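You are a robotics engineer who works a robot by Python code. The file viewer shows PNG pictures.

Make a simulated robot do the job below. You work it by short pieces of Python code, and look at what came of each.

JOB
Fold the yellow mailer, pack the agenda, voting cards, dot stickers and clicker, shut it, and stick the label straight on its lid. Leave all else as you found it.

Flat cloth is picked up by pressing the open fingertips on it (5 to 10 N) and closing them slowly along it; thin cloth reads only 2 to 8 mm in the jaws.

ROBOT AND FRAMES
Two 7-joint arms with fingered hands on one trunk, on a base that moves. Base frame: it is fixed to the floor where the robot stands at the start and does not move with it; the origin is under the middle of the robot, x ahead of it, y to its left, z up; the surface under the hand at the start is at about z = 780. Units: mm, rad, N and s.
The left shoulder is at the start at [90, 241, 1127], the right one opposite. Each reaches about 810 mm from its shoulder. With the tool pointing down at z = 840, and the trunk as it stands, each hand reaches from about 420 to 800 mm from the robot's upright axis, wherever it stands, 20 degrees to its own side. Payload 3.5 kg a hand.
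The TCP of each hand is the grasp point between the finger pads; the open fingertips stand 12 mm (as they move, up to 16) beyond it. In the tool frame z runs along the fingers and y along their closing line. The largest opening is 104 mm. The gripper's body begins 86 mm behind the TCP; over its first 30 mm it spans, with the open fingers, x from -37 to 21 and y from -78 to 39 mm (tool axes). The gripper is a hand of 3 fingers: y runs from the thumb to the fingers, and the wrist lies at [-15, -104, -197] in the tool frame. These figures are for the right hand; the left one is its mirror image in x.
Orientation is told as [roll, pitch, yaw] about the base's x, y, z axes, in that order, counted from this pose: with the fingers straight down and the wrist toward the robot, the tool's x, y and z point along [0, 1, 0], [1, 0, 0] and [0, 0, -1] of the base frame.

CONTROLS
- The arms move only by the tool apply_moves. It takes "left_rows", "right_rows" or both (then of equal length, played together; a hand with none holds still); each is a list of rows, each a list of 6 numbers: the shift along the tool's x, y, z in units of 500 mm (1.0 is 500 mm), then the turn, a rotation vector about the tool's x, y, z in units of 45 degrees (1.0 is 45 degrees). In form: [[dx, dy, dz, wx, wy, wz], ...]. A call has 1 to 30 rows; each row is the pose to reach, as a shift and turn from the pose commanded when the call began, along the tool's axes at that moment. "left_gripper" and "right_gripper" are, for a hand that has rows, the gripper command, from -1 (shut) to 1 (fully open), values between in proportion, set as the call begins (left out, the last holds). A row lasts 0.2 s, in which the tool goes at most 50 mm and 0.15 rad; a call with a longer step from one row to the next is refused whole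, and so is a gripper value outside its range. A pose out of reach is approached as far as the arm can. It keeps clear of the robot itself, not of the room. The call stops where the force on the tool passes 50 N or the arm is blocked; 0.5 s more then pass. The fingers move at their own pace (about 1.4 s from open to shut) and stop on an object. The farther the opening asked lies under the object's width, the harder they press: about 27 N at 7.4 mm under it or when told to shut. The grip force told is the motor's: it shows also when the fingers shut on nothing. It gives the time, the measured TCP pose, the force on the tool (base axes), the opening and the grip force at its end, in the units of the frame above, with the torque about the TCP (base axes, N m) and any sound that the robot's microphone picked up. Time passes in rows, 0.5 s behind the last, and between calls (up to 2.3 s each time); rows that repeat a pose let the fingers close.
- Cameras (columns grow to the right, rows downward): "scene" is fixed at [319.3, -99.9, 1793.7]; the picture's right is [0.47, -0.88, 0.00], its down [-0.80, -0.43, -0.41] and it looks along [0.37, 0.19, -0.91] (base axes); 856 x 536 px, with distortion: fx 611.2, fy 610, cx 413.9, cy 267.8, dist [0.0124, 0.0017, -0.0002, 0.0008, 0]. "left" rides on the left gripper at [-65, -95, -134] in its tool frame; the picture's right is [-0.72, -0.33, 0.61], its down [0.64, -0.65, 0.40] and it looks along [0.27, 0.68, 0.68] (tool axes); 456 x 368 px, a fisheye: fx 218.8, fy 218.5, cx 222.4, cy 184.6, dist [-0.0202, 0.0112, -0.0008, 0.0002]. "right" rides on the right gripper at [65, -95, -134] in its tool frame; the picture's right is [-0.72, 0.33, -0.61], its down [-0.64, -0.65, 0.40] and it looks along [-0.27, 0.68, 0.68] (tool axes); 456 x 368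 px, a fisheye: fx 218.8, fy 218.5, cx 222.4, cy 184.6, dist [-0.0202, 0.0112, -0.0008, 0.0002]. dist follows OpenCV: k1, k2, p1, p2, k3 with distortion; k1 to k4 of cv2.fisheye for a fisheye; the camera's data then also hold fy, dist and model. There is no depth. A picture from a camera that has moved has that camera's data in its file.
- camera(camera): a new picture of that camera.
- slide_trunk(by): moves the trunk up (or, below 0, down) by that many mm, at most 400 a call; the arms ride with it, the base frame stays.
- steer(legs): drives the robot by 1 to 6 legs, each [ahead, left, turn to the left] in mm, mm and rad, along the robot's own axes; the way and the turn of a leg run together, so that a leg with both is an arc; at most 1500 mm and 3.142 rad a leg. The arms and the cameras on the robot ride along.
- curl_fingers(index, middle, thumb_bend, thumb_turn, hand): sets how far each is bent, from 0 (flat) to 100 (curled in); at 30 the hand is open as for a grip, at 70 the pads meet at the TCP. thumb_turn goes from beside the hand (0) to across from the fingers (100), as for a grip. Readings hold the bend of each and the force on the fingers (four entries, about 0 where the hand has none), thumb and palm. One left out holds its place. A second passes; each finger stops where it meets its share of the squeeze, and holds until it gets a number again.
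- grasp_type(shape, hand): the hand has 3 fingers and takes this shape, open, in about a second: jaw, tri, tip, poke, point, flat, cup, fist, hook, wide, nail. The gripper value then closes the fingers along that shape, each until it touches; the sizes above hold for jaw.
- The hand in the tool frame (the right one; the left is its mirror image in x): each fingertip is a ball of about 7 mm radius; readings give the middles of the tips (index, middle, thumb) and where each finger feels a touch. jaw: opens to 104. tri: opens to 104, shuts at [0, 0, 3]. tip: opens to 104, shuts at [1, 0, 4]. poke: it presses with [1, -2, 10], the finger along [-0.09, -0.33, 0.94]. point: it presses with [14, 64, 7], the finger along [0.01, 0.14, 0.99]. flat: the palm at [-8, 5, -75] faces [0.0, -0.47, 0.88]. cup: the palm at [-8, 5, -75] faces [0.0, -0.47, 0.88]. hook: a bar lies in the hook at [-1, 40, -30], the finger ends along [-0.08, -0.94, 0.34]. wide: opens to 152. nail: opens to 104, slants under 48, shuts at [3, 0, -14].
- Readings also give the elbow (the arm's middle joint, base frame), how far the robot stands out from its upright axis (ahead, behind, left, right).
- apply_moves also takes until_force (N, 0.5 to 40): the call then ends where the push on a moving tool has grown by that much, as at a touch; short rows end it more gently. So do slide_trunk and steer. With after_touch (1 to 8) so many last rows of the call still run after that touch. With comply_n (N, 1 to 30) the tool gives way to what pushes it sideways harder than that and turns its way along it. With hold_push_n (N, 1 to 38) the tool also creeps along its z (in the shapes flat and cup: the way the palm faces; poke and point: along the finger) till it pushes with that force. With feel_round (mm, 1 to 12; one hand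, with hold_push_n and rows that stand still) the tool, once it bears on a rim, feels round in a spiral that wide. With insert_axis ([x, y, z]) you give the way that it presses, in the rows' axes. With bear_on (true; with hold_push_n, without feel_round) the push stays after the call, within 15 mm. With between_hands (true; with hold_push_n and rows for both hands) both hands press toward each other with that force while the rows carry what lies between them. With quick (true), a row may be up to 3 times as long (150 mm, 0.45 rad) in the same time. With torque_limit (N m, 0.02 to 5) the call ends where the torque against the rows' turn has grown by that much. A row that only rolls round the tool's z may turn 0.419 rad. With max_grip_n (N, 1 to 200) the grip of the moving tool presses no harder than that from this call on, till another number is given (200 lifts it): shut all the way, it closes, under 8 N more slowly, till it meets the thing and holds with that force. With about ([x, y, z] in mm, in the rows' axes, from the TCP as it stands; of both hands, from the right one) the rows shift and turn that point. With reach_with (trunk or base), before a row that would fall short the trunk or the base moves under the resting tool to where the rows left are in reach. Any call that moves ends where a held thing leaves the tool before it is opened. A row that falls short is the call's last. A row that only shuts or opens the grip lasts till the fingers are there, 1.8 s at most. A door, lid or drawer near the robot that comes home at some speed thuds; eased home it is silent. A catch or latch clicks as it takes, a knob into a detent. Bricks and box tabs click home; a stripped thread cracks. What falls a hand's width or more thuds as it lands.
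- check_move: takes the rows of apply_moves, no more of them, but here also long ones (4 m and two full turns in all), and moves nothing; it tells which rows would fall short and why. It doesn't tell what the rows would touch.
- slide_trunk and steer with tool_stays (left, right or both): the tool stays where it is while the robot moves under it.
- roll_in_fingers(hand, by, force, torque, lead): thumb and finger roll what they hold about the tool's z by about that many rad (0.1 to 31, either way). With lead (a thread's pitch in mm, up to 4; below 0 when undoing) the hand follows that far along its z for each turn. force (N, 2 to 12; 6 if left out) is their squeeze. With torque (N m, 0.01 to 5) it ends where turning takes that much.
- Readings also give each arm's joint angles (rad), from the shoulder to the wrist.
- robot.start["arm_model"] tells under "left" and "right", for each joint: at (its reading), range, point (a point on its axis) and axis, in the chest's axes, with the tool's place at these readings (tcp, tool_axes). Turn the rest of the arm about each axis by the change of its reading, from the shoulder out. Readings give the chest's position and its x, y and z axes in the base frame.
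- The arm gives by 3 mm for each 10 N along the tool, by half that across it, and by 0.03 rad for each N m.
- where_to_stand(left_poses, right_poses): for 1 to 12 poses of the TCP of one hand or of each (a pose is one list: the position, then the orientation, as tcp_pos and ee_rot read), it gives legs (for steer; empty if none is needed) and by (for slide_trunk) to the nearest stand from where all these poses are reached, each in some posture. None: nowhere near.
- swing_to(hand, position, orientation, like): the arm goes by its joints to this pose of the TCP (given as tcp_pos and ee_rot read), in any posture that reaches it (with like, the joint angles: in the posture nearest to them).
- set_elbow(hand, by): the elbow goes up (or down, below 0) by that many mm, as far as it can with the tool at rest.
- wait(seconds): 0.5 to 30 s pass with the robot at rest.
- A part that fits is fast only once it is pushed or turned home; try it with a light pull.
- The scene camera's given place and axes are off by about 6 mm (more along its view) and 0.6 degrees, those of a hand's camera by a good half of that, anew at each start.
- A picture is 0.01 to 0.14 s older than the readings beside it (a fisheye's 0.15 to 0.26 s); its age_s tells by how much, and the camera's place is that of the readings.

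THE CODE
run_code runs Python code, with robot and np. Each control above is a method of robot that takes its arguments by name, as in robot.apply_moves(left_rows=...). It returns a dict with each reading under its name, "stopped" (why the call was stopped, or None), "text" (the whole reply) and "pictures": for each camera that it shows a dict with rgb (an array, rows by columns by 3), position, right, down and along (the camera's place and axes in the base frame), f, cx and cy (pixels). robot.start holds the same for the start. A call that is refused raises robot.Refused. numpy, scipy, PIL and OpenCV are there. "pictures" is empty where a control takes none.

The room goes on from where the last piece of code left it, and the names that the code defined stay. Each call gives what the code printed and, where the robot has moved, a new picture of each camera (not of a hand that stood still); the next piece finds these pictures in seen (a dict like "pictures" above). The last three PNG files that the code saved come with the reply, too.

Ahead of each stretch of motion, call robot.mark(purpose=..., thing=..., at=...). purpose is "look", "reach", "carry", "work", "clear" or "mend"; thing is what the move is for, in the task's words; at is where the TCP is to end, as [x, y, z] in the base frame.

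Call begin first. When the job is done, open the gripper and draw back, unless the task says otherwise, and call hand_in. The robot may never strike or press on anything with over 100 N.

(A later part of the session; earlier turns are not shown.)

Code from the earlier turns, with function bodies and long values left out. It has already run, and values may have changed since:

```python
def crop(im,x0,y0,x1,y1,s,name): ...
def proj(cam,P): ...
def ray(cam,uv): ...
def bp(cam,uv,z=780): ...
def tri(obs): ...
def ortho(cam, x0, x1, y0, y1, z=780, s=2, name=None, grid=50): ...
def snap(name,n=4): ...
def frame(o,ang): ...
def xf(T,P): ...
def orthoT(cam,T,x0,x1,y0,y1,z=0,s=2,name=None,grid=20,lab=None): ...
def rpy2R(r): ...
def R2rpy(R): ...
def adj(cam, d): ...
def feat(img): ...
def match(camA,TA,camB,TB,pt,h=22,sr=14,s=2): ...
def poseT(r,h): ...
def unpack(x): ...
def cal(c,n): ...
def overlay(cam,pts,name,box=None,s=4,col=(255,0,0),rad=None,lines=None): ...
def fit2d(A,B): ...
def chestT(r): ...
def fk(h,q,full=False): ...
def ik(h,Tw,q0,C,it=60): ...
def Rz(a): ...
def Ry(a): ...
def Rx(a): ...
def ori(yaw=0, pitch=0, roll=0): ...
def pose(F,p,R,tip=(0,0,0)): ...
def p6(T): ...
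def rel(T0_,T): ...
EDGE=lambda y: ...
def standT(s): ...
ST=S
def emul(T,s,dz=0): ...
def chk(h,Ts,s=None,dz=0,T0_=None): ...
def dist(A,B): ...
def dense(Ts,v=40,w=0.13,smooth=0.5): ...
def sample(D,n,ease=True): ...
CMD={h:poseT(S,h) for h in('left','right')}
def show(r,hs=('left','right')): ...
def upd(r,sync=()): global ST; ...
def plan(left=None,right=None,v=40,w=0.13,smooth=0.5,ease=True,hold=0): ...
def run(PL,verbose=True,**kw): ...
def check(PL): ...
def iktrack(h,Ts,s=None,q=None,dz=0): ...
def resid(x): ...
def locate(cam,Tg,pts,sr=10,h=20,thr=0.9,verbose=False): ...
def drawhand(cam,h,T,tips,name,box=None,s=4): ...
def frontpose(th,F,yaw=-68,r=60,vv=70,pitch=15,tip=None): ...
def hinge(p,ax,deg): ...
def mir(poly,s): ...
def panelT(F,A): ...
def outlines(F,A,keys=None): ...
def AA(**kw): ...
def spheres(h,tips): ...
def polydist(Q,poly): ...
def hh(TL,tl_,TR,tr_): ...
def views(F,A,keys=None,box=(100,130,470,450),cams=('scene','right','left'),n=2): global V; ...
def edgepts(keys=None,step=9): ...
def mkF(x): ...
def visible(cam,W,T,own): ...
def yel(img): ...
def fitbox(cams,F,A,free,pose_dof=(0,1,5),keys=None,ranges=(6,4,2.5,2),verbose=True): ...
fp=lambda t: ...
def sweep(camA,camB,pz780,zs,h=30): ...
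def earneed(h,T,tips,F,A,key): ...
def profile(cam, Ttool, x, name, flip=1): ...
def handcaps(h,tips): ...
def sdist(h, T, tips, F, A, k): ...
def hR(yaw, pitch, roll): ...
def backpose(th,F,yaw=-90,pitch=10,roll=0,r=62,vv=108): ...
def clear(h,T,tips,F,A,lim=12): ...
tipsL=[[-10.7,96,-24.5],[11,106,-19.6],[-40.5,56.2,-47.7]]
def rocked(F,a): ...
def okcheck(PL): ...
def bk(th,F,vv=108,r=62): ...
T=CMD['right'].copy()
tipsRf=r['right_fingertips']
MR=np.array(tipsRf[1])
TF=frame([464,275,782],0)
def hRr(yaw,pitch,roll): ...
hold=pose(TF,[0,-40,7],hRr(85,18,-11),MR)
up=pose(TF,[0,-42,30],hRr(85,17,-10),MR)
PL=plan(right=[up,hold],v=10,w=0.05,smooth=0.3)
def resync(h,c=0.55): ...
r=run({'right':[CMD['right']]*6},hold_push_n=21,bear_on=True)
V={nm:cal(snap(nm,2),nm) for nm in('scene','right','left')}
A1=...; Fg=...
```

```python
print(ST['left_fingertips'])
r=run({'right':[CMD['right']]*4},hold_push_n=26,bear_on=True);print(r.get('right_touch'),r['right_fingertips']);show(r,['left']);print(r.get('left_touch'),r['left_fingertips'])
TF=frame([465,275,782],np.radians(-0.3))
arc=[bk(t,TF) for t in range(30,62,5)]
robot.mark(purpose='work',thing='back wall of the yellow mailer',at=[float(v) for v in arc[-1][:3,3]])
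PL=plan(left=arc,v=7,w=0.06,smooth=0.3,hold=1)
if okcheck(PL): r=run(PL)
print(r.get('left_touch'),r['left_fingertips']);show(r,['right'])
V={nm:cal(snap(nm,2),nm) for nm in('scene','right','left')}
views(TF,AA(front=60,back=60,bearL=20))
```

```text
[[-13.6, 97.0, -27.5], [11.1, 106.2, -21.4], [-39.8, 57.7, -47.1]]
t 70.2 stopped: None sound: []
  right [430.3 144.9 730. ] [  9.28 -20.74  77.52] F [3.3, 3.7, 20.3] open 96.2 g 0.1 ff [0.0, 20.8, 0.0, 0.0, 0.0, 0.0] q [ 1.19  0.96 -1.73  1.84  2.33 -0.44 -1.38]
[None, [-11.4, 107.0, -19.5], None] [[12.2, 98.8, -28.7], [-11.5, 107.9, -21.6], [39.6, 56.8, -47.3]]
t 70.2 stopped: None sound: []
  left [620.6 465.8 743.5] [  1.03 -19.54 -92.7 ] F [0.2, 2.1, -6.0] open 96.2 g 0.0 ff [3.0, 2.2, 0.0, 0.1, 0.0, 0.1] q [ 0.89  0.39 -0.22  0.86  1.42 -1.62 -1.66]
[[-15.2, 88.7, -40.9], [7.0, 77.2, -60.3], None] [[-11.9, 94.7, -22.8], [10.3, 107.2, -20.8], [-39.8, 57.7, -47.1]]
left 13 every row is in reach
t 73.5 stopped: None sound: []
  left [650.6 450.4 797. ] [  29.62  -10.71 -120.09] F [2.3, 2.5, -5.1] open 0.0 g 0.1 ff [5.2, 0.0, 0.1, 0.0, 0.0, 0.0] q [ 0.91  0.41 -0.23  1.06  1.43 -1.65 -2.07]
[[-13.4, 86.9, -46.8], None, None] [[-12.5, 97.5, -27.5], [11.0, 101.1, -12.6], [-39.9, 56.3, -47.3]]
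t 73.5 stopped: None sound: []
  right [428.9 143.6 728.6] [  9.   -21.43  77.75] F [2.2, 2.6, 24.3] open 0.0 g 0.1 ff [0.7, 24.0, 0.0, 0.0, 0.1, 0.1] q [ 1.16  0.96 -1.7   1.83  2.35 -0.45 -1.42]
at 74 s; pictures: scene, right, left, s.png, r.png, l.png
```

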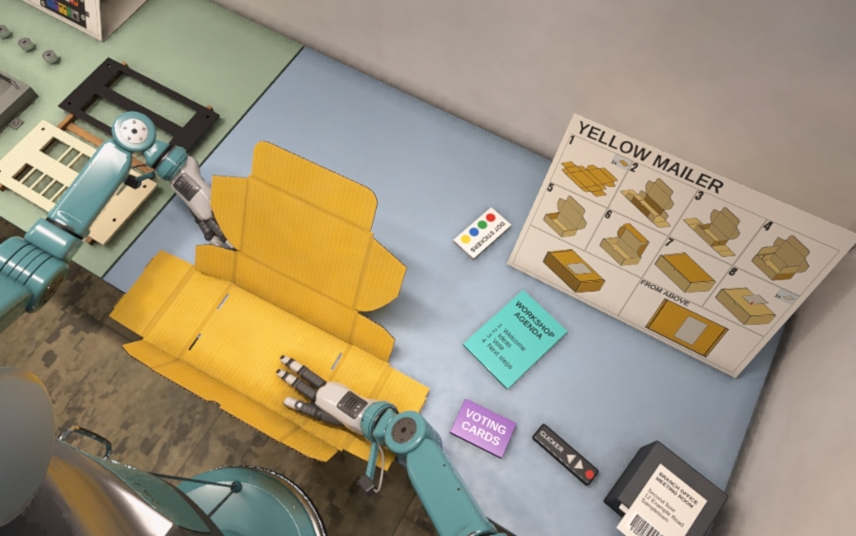

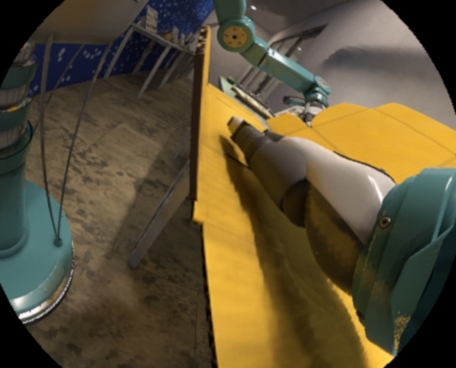

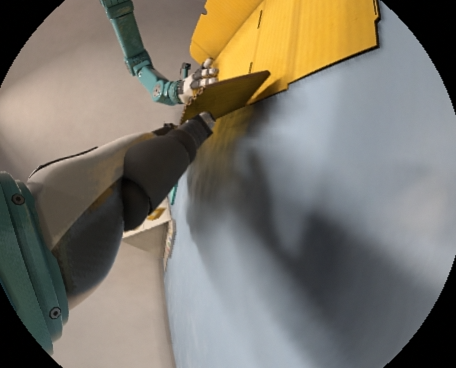

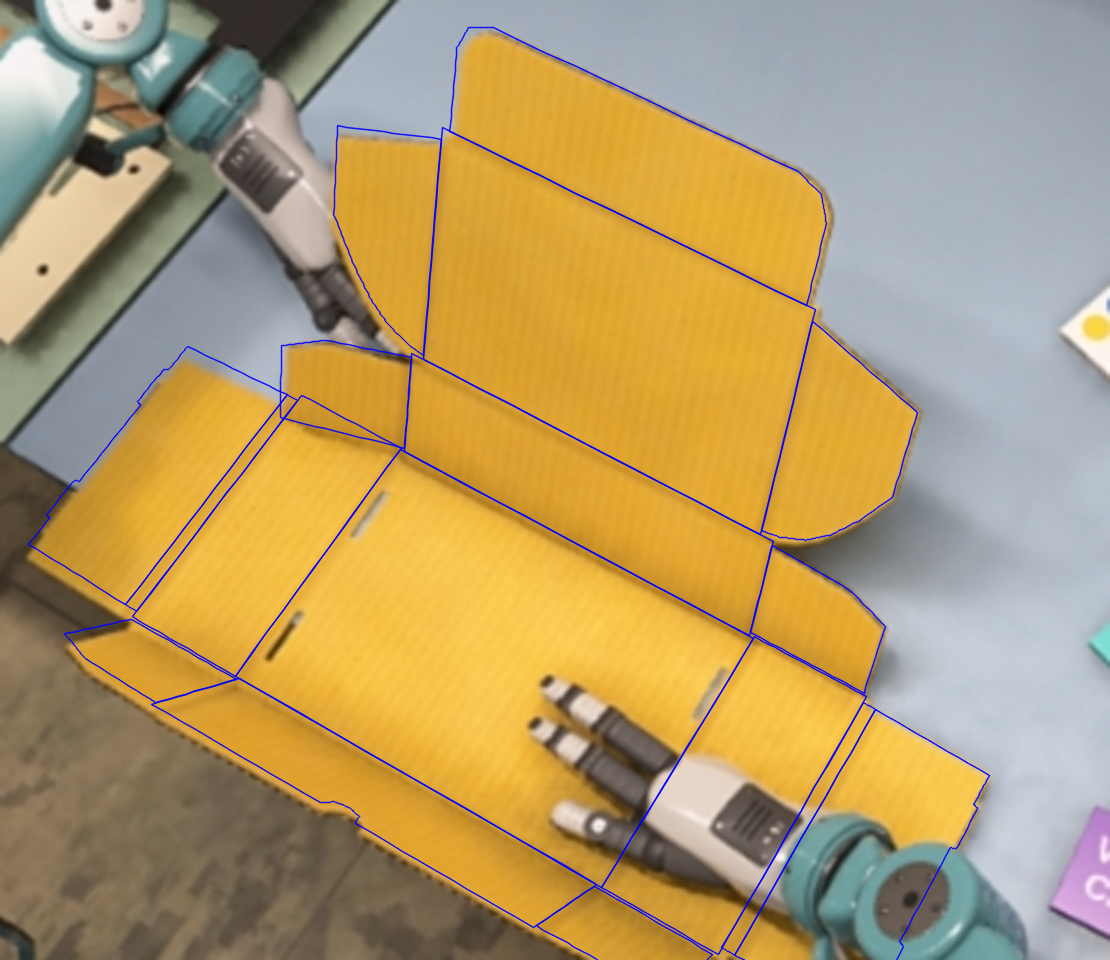

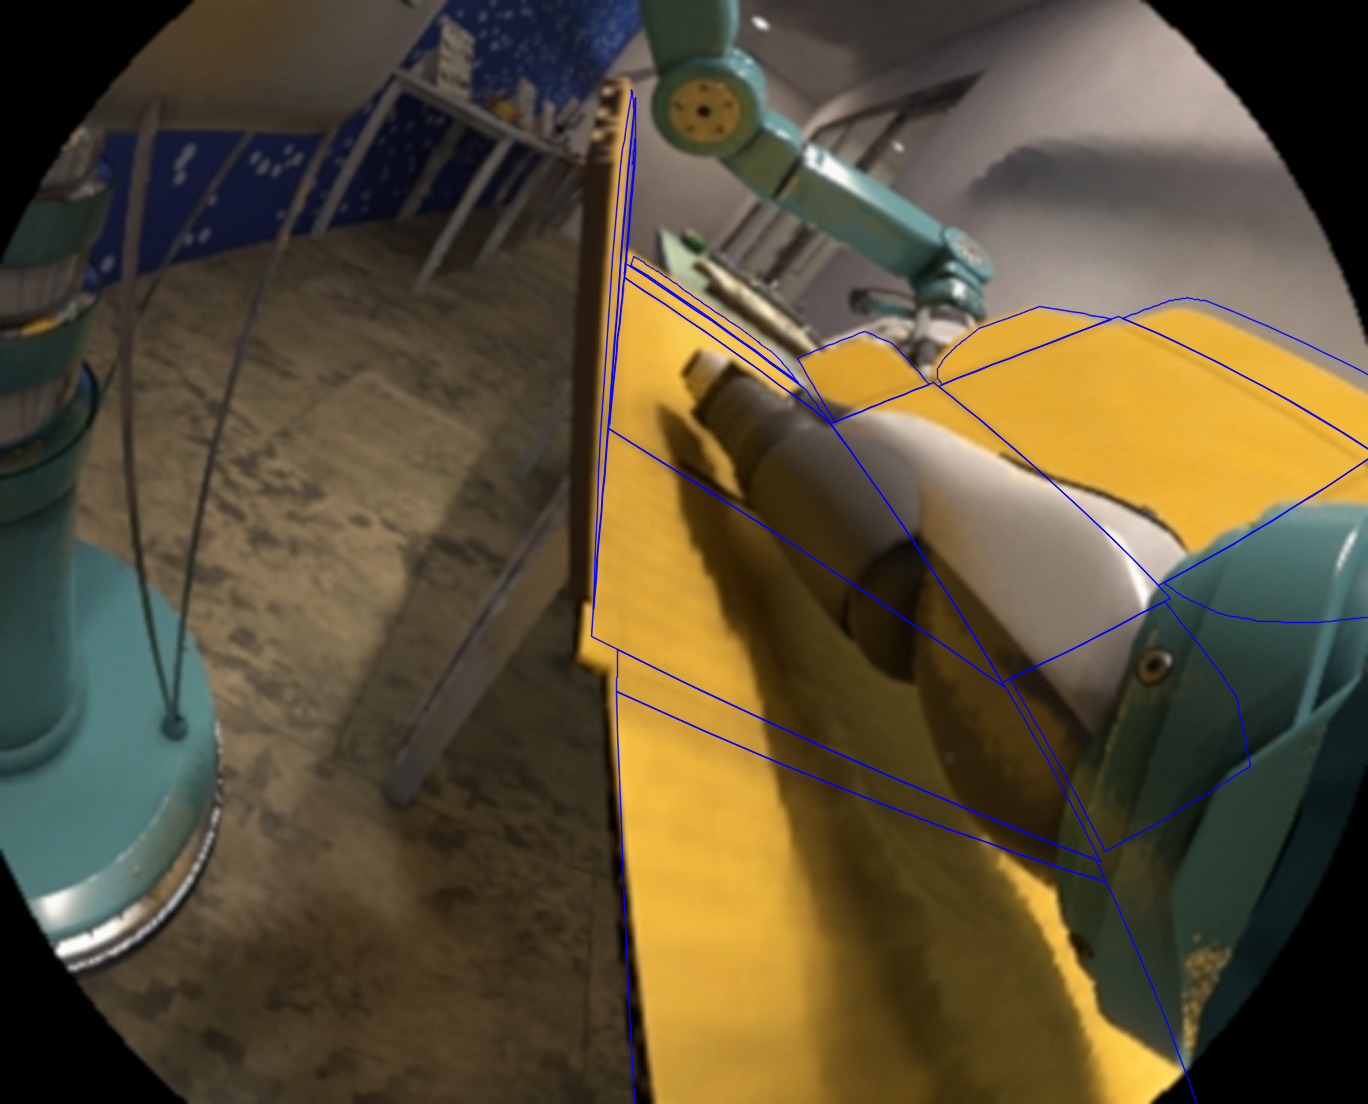

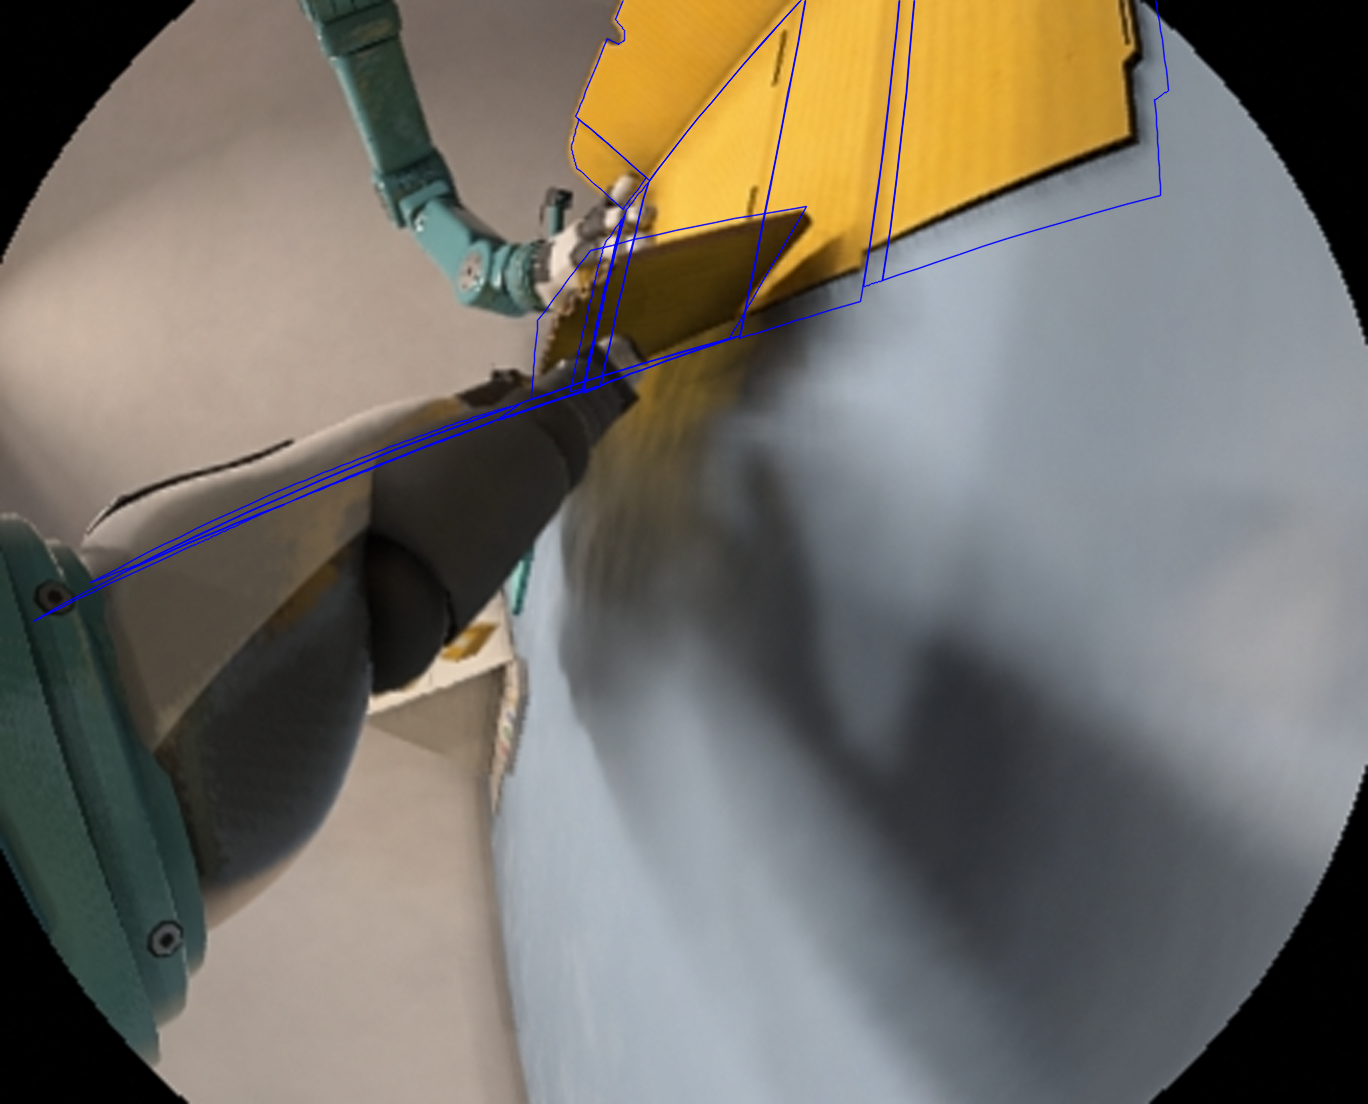

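```python
Fg,A1=fitbox([V['scene'],V['left']],TF,AA(front=60,back=58,lid=-3,bearL=20),['front','back','lid','bearL','wingL'],pose_dof=(0,1,2,3,4,5),ranges=(6,4,2.5,2))
TF=frame([Fg[0,3],Fg[1,3],782],np.arctan2(Fg[1,0],Fg[0,0]))
arc=[bk(t,TF,r=60) for t in range(65,112,5)]
robot.mark(purpose='work',thing='back wall of the yellow mailer',at=[float(v) for v in arc[-1][:3,3]])
PL=plan(left=arc,v=8,w=0.06,smooth=0.3,hold=1)
if okcheck(PL): r=run(PL)
print(r.get('left_touch'),r['left_fingertips']);show(r,['right'])
V={nm:cal(snap(nm,2),nm) for nm in('scene','right','left')}
views(TF,AA(front=60,back=108,bearL=5))
```

```text
fit [459.7 271.6 782.   -0.1   0.6   0.4] {'front': (np.float64(61.1), 0.3), 'back': (np.float64(58.1), 0.4), 'lid': (np.float64(1.3), 0.5), 'bearL': (np.float64(14.4), 0.4), 'wingL': (np.float64(1.3), 0.8)} n [343, 173] med 0.47
left 11 every row is in reach
t 76.2 stopped: None sound: []
  left [612.  436.8 840.6] [  41.02    4.98 -131.72] F [5.6, 1.4, 1.7] open 96.0 g 0.1 ff [5.5, 0.0, 0.0, 0.1, 0.1, 0.1] q [ 0.74  0.49 -0.22  1.58  1.41 -1.65 -2.1 ]
[[-15.4, 103.0, -24.1], None, None] [[-11.5, 96.4, -23.4], [11.4, 102.5, -15.9], [-39.9, 56.3, -47.3]]
t 76.2 stopped: None sound: []
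  right [428.1 143.8 729.2] [  8.82 -21.54  78.15] F [-0.7, 1.9, 26.0] open 96.2 g 0.0 ff [1.5, 23.8, 0.1, 0.0, 0.1, 0.1] q [ 1.15  0.96 -1.7   1.83  2.35 -0.45 -1.43]
at 76 s; pictures: scene, right, left, s.png, r.png, l.png
```

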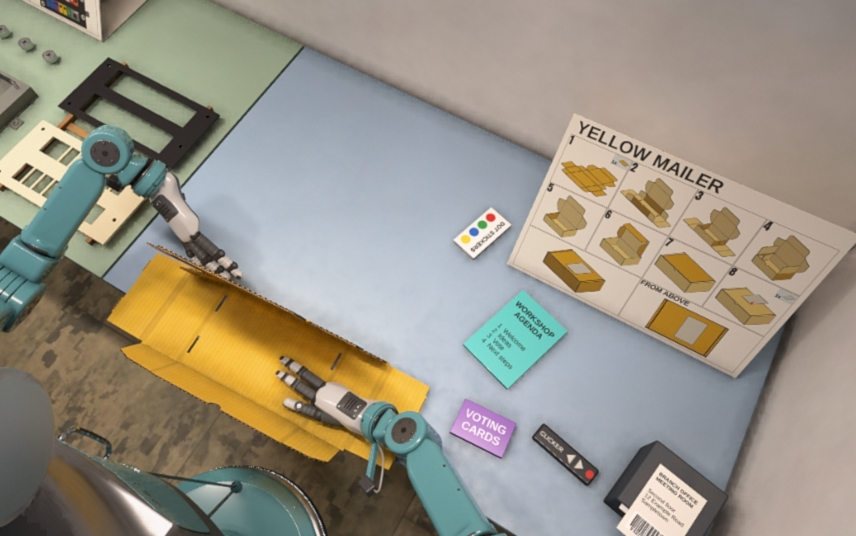

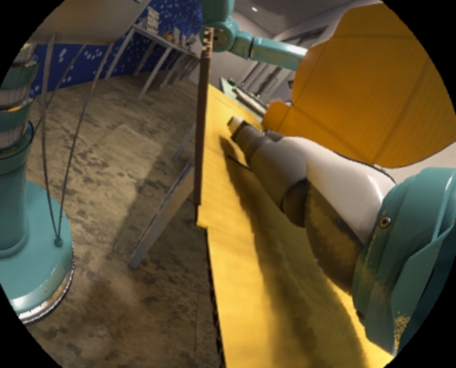

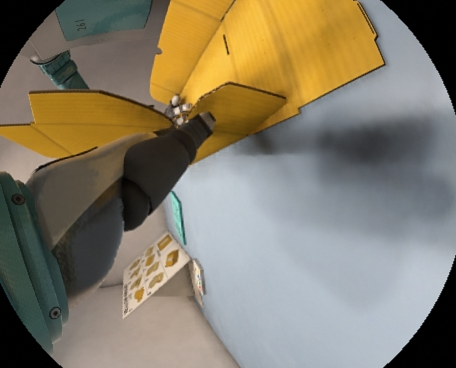

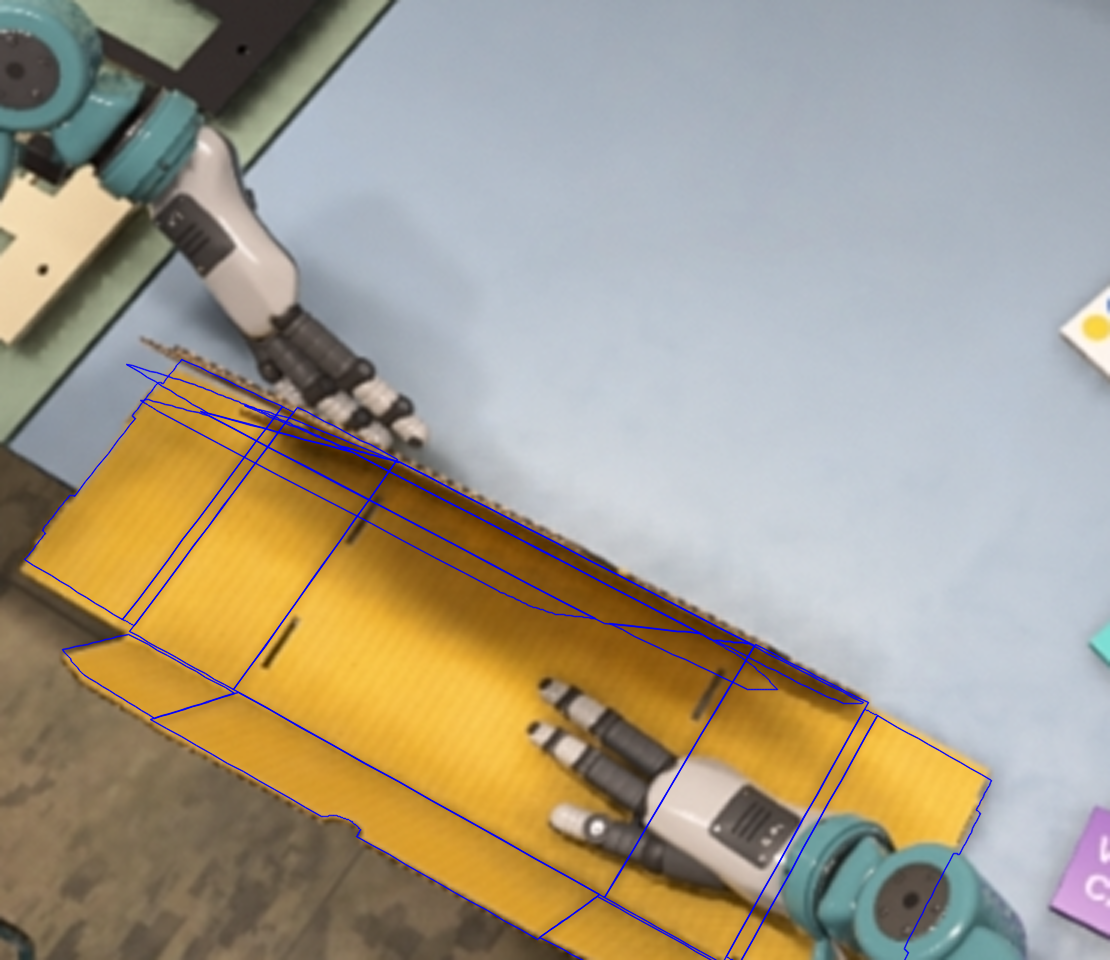

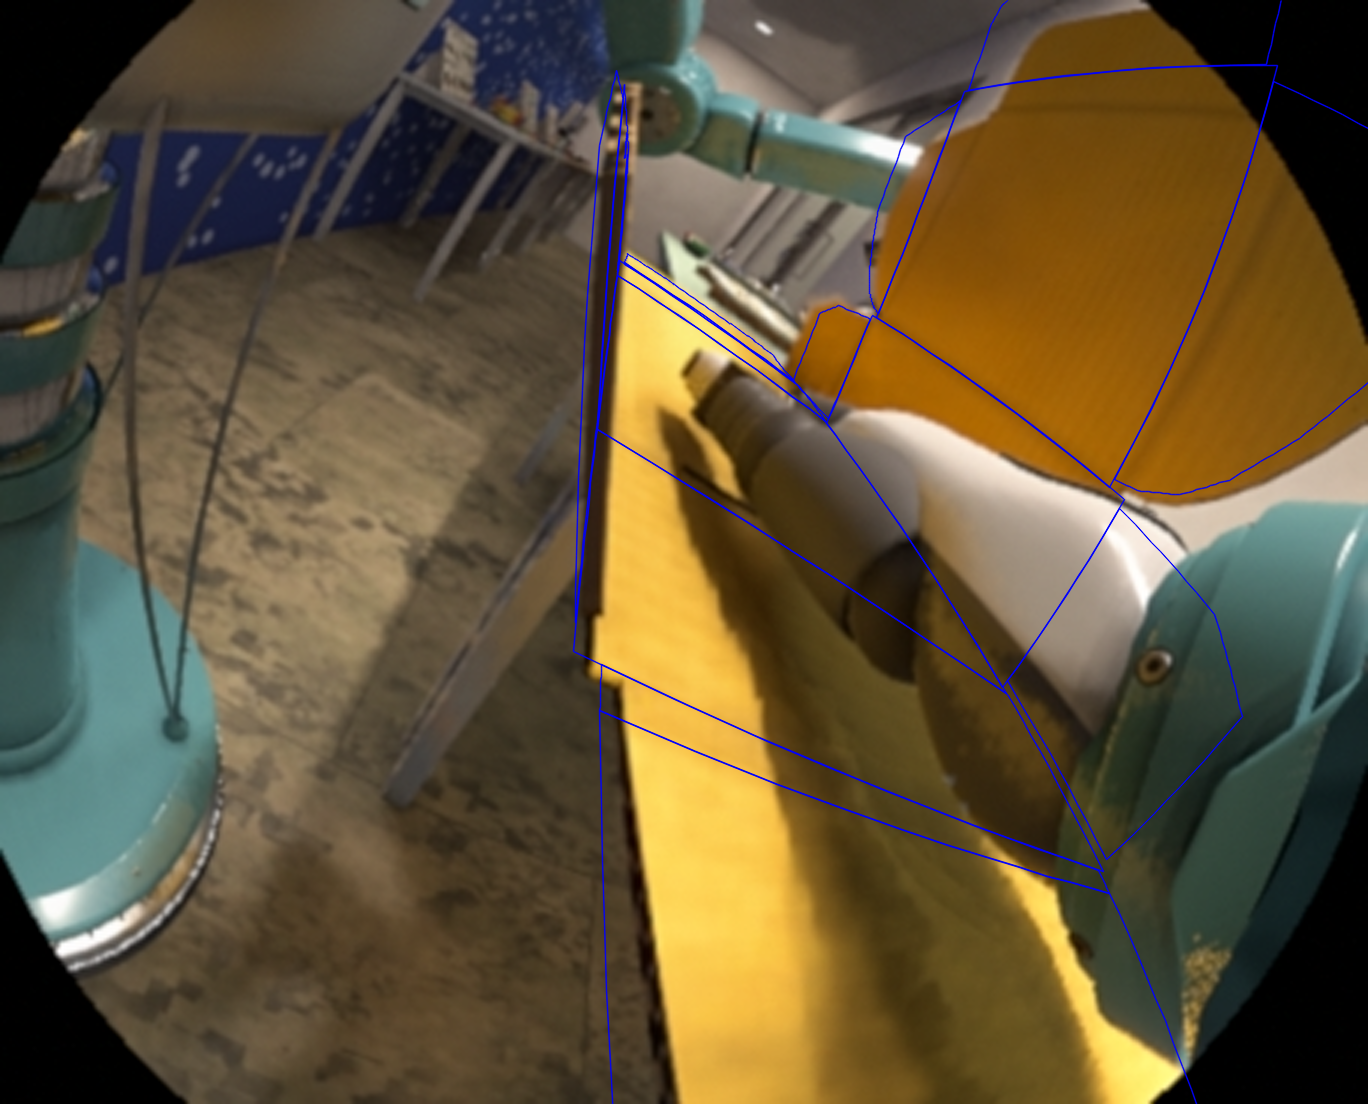

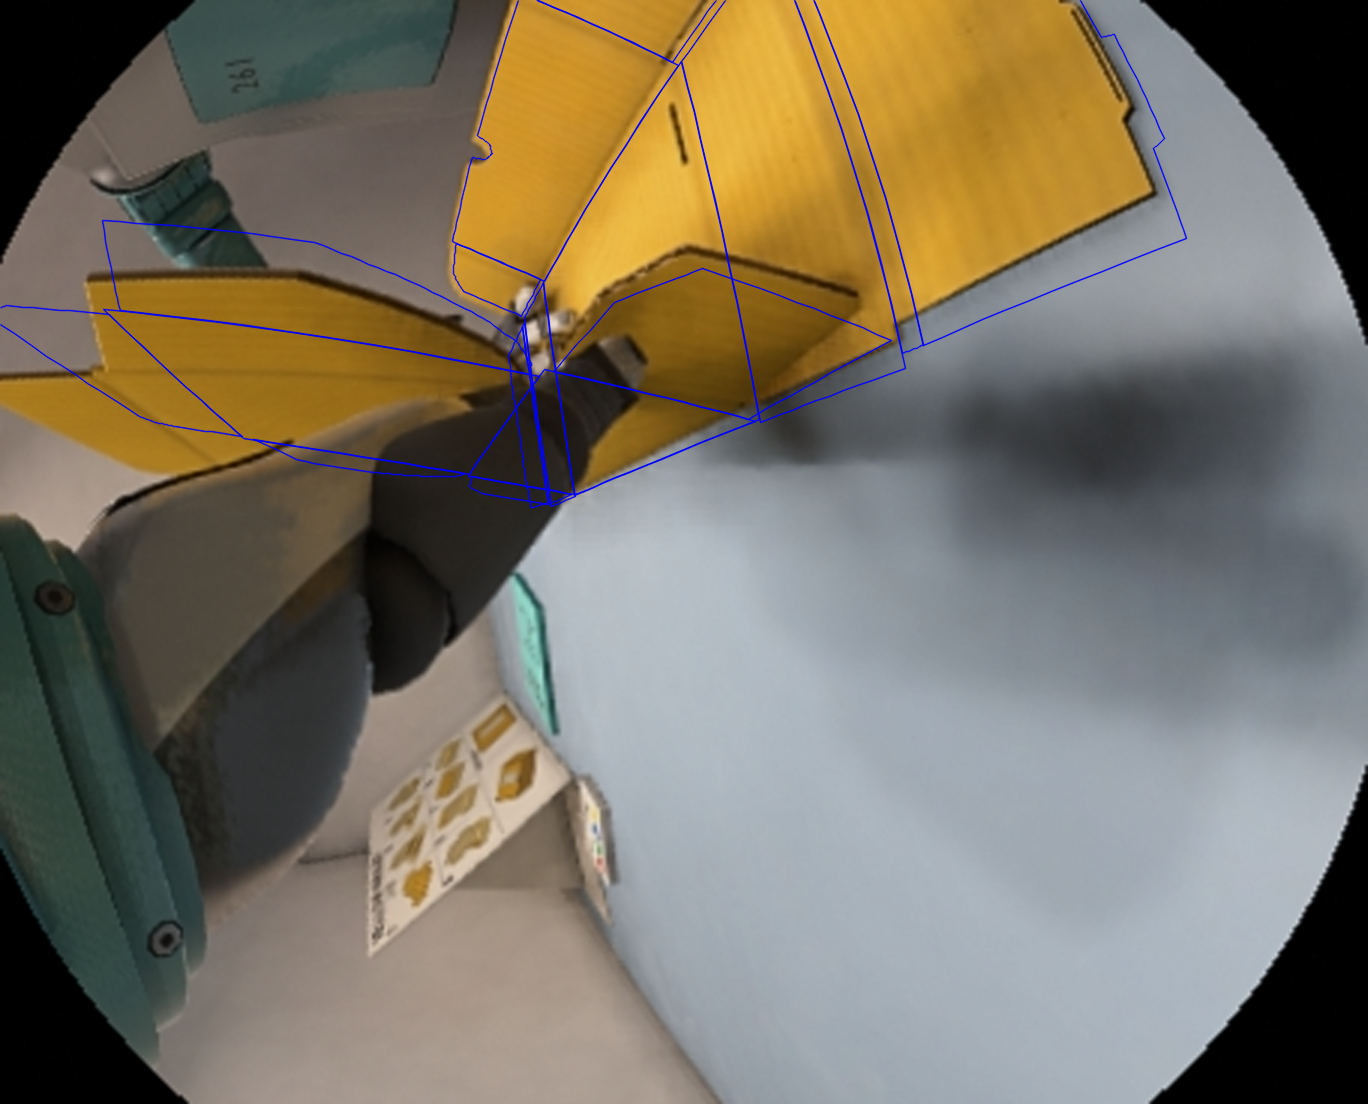

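```python
Fg,A1=fitbox([V['scene'],V['left']],TF,AA(front=61,back=104,lid=0,bearL=15),['front','back','lid','bearL'],pose_dof=(0,1,2,3,4,5),ranges=(6,4,2.5,2))
TF=frame([Fg[0,3],Fg[1,3],782],np.arctan2(Fg[1,0],Fg[0,0]))
B2=[(110,108,-101,7,52),(118,98,-102,3,50),(126,82,-102,0,46),(134,64,-101,-3,40),(142,48,-99,-5,32),(150,38,-97,-6,24),(156,34,-96,-6,18)]
arc=[]
for th,vv,yaw,pitch,roll in B2:
    T=backpose(th,TF,yaw,pitch,roll,r=60,vv=vv);A=AA(back=th,front=61);o=[];arc.append(T)
    for k in('back','bearL','wingL','lid'):
        d,N=sdist('left',T,tipsL,TF,A,k);o.append('%s %s %.0f'%(k,N[d.argmin()],d.min()))
    print(th,o,[s for s in clear('right',poseT(ST,'right'),ST['right_fingertips'],TF,A,5) if s[:3] not in('bas','tab')],hh(T,tipsL,poseT(ST,'right'),ST['right_fingertips']))
print(xf(panelT(TF,AA(back=150))['tuck'],[382,0,0]))
```

```text
fit [458.2 269.  784.4   0.   -0.2   1.3] {'front': (np.float64(61.0), 0.3), 'back': (np.float64(102.6), 0.3), 'lid': (np.float64(-0.1), 0.3), 'bearL': (np.float64(11.2), 0.3)} n [462, 292] med 0.7
110 ['back index -0', 'bearL thumb -1', 'wingL index 9', 'lid index 8'] [] ('middle', 'middle', 143)
118 ['back index -0', 'bearL thumb 1', 'wingL index 10', 'lid index 8'] [] ('middle', 'middle', 129)
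126 ['back index -0', 'bearL thumb 2', 'wingL thumb 10', 'lid index 9'] [] ('middle', 'middle', 112)
134 ['back index -0', 'bearL thumb 4', 'wingL thumb 4', 'lid thumb 4'] [] ('middle', 'middle', 93)
142 ['back index -0', 'bearL thumb 18', 'wingL thumb 11', 'lid thumb 4'] [] ('middle', 'middle', 77)
150 ['back index -0', 'bearL thumb 30', 'wingL thumb 22', 'lid thumb 7'] ['wingR-palm 1'] ('middle', 'middle', 67)
156 ['back index -0', 'bearL thumb 36', 'wingL thumb 28', 'lid thumb 10'] ['lid-middle1 -1', 'wingR-palm -9'] ('middle', 'middle', 61)
[276.68 264.96 933.  ]
at 76 s; pictures: none, as the robot has not moved
```

```python
robot.mark(purpose='work',thing='back wall of the yellow mailer',at=[float(v) for v in arc[-1][:3,3]])
PL=plan(left=arc,v=9,w=0.06,smooth=0.3,hold=1)
if okcheck(PL): r=run(PL,until_force=12)
print(r.get('left_touch'),r['left_fingertips']);show(r,['right']);print(r.get('right_touch'))
V={nm:cal(snap(nm,2),nm) for nm in('scene','right','left')}
Fg,A1=fitbox([V['scene'],V['left']],TF,AA(front=61,back=150,lid=0,bearL=3),['front','back','lid','bearL','wingR'],pose_dof=(0,1,2,3,4,5),ranges=(9,6,4,2.5,2))
views(Fg,A1)
```

```text
left 16 every row is in reach
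t 80.7 stopped: stopped in row 14 (left hand): the force on the tool changed by as much as was asked; the commanded pose now lies on the row's line, as far along as the tool got sound: []
  left [545.5 393.9 817.6] [  15.24    6.47 -110.01] F [5.2, -1.0, 4.2] open 96.0 g 0.0 ff [3.8, 0.1, 0.0, 0.0, 1.8, 0.1] q [ 0.7   0.41 -0.39  1.85  1.11 -1.74 -1.26]
[[-17.3, 102.8, -22.7], None, [-47.3, 58.7, -40.0]] [[-11.8, 95.9, -24.9], [11.4, 102.5, -15.9], [-38.5, 57.4, -46.4]]
t 80.7 stopped: stopped in row 14 (left hand): the force on the tool changed by as much as was asked; the commanded pose now lies on the row's line, as far along as the tool got sound: []
  right [427.6 143.5 729.3] [  8.71 -21.66  78.27] F [0.0, 2.5, 25.4] open 0.0 g 0.0 ff [0.9, 24.3, 0.1, 0.0, 0.1, 0.0] q [ 1.15  0.96 -1.7   1.83  2.35 -0.46 -1.43]
[[10.6, 95.4, -18.4], [-11.1, 105.7, -17.5], None]
fit [456.5 270.8 784.4  -0.3   0.7   1.9] {'front': (np.float64(59.9), 0.6), 'back': (np.float64(138.7), 0.6), 'lid': (np.float64(18.5), 0.7), 'bearL': (np.float64(-8.0), 0.6), 'wingR': (np.float64(-14.8), 1.5)} n [194, 127] med 0.72
at 81 s; pictures: scene, right, left, s.png, r.png, l.png
```

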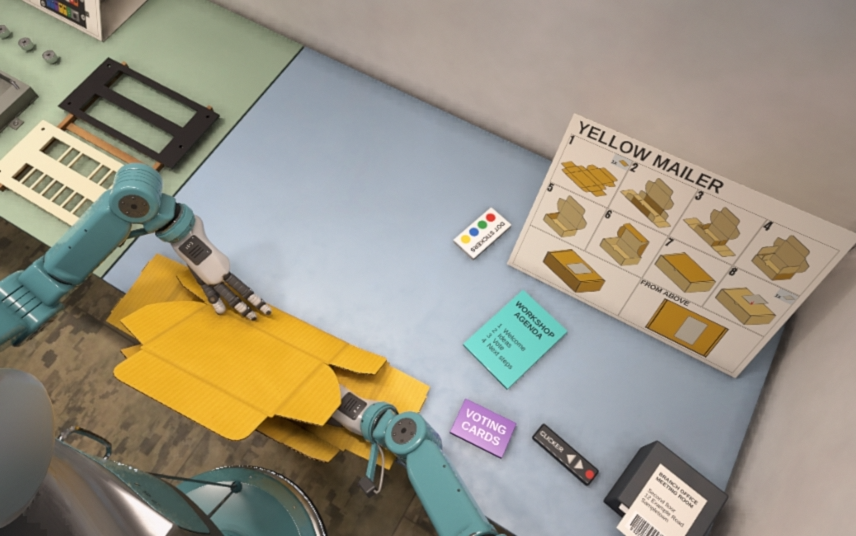

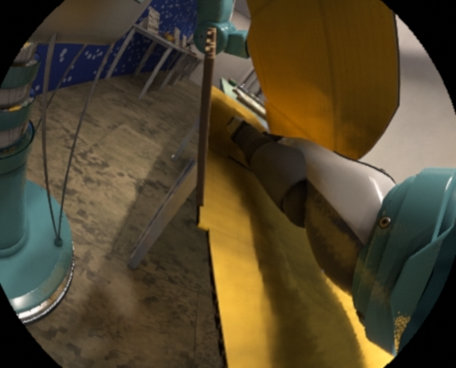

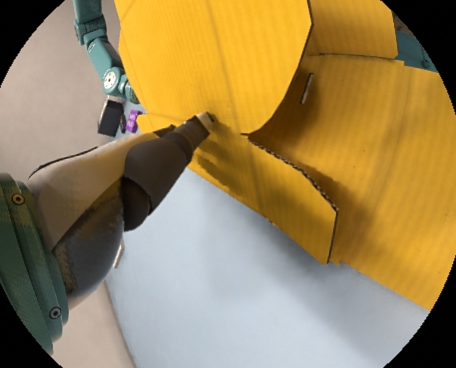

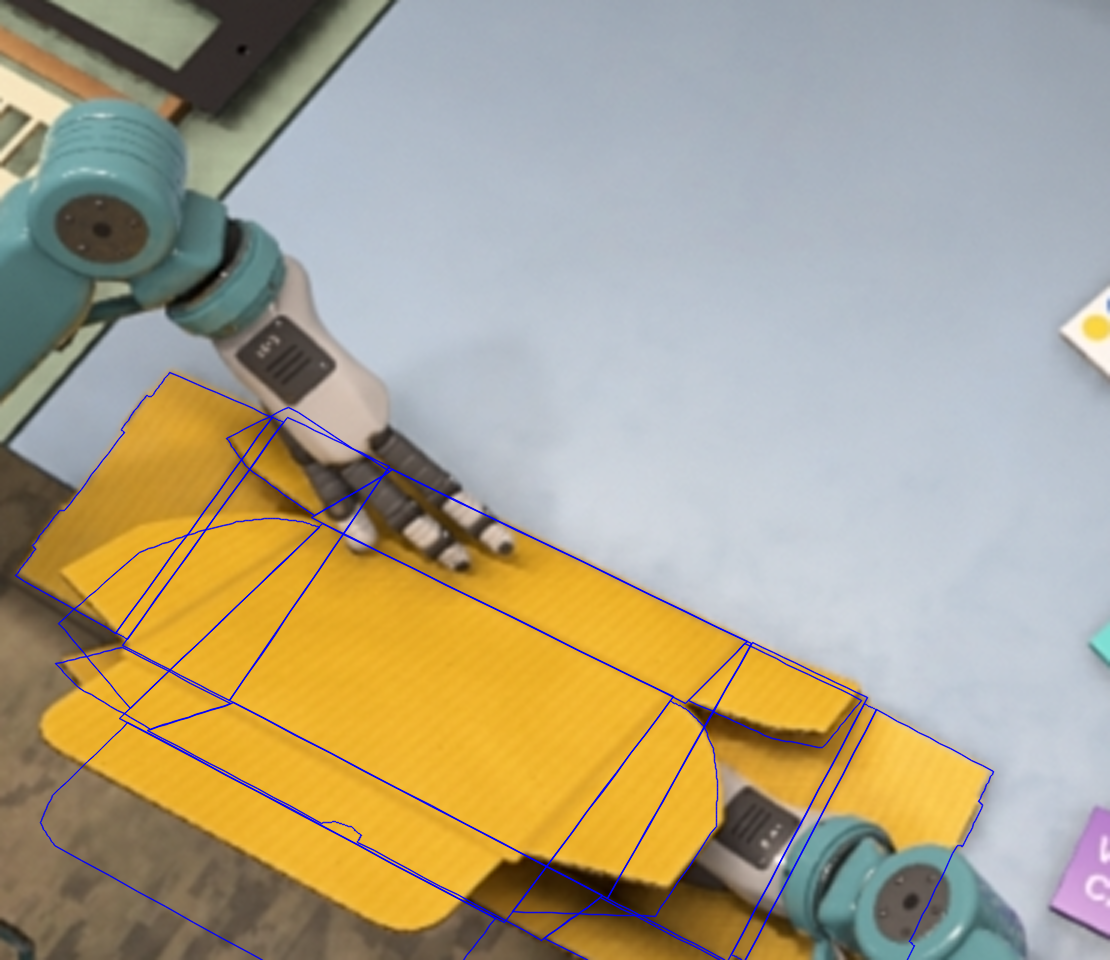

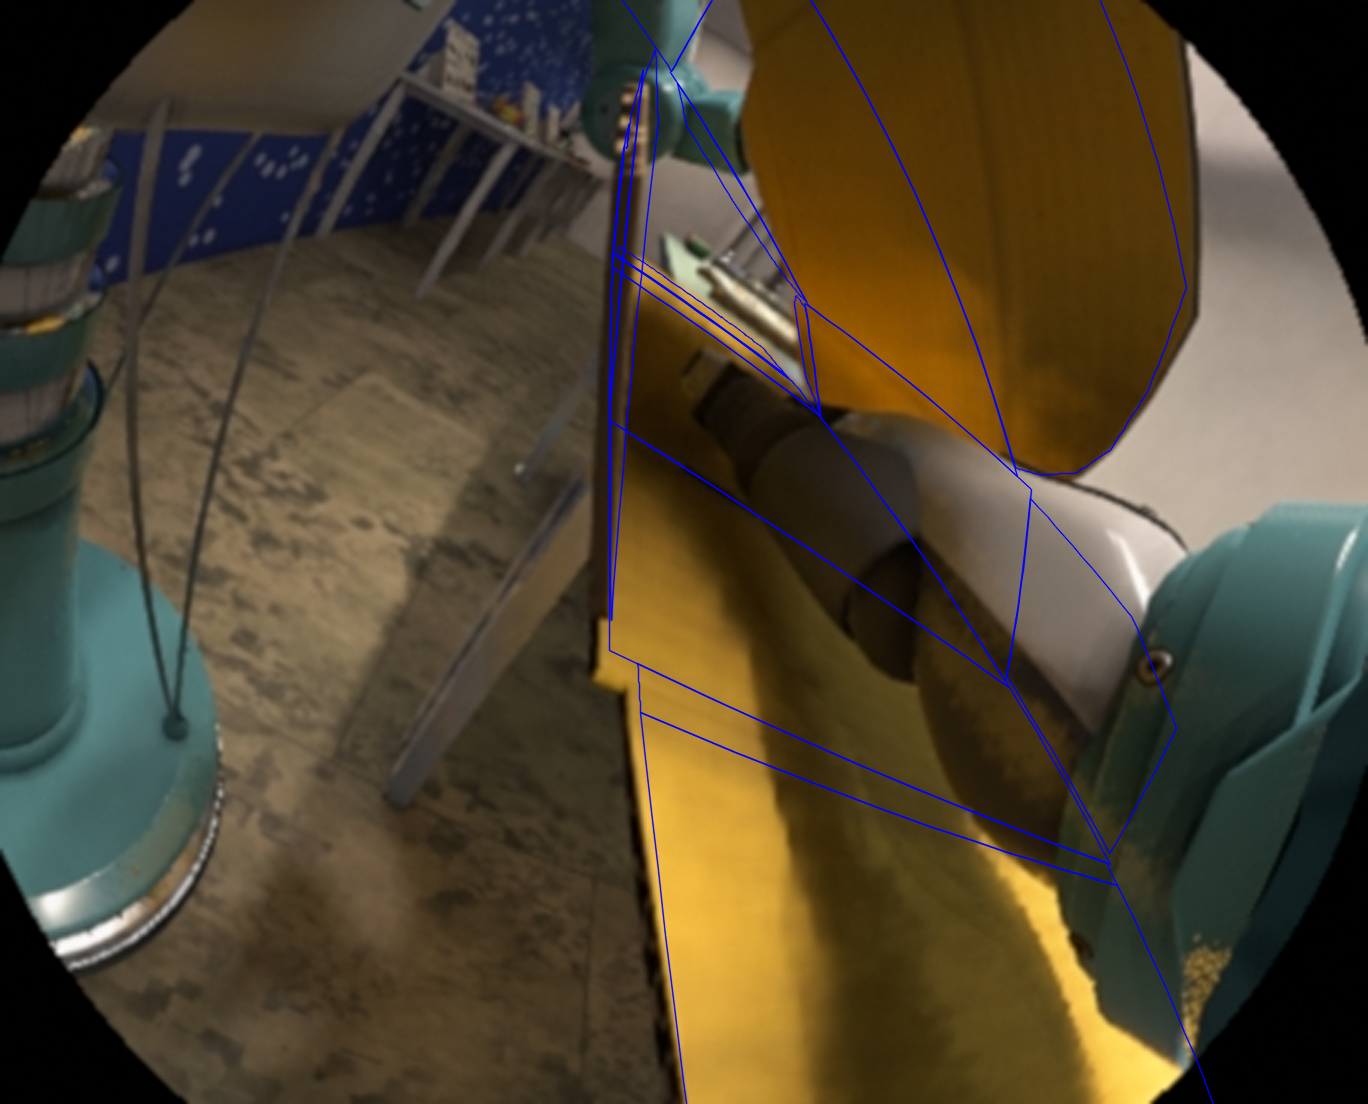

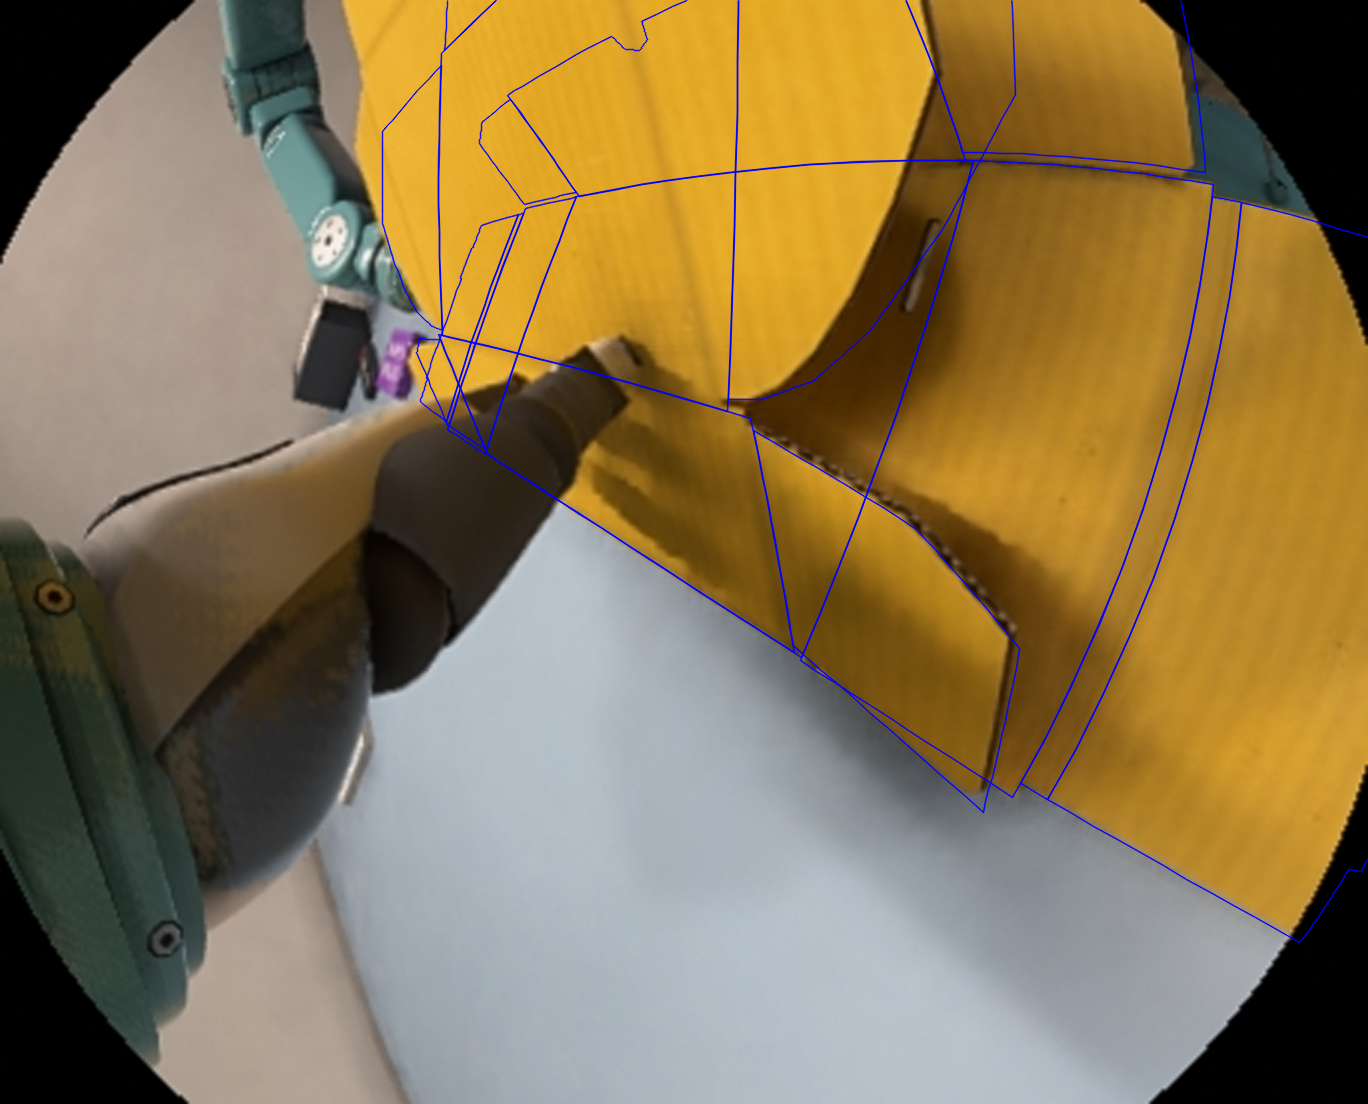

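```python
Fg,A1=fitbox([V['scene'],V['left']],frame([457,270,783],np.radians(1.8)),AA(front=61,back=137,lid=2,bearL=0),['front','back','lid','bearL','wingR','bearR'],pose_dof=(0,1,2,3,4,5),ranges=(9,6,4,2.5,2))
views(Fg,A1,cams=('scene','right'))
TF=frame([Fg[0,3],Fg[1,3],782.5],np.arctan2(Fg[1,0],Fg[0,0]))
print(xf(np.linalg.inv(panelT(Fg,A1)['back'])@poseT(ST,'left'),ST['left_fingertips']))
print(clear('right',poseT(ST,'right'),ST['right_fingertips'],Fg,A1,25))
```

```text
fit [457.  270.4 783.7  -0.1   1.7   1.8] {'front': (np.float64(58.7), 0.6), 'back': (np.float64(140.1), 0.5), 'lid': (np.float64(0.7), 0.4), 'bearL': (np.float64(-7.6), 0.6), 'wingR': (np.float64(0.8), 0.6), 'bearR': (np.float64(-8.2), 0.7)} n [267, 168] med 0.57
[[141.12  36.63  -7.66]
 [123.46  21.63 -18.88]
 [164.74  82.33 -10.84]]
['base-middle -3', 'front-thumb 18', 'fearR-thumb1 21', 'outR-thumb1 3', 'topR-thumb1 11', 'inR-thumb1 17', 'wingR-palm 19', 'table-middle 1']
at 81 s; pictures: s.png, r.png
```

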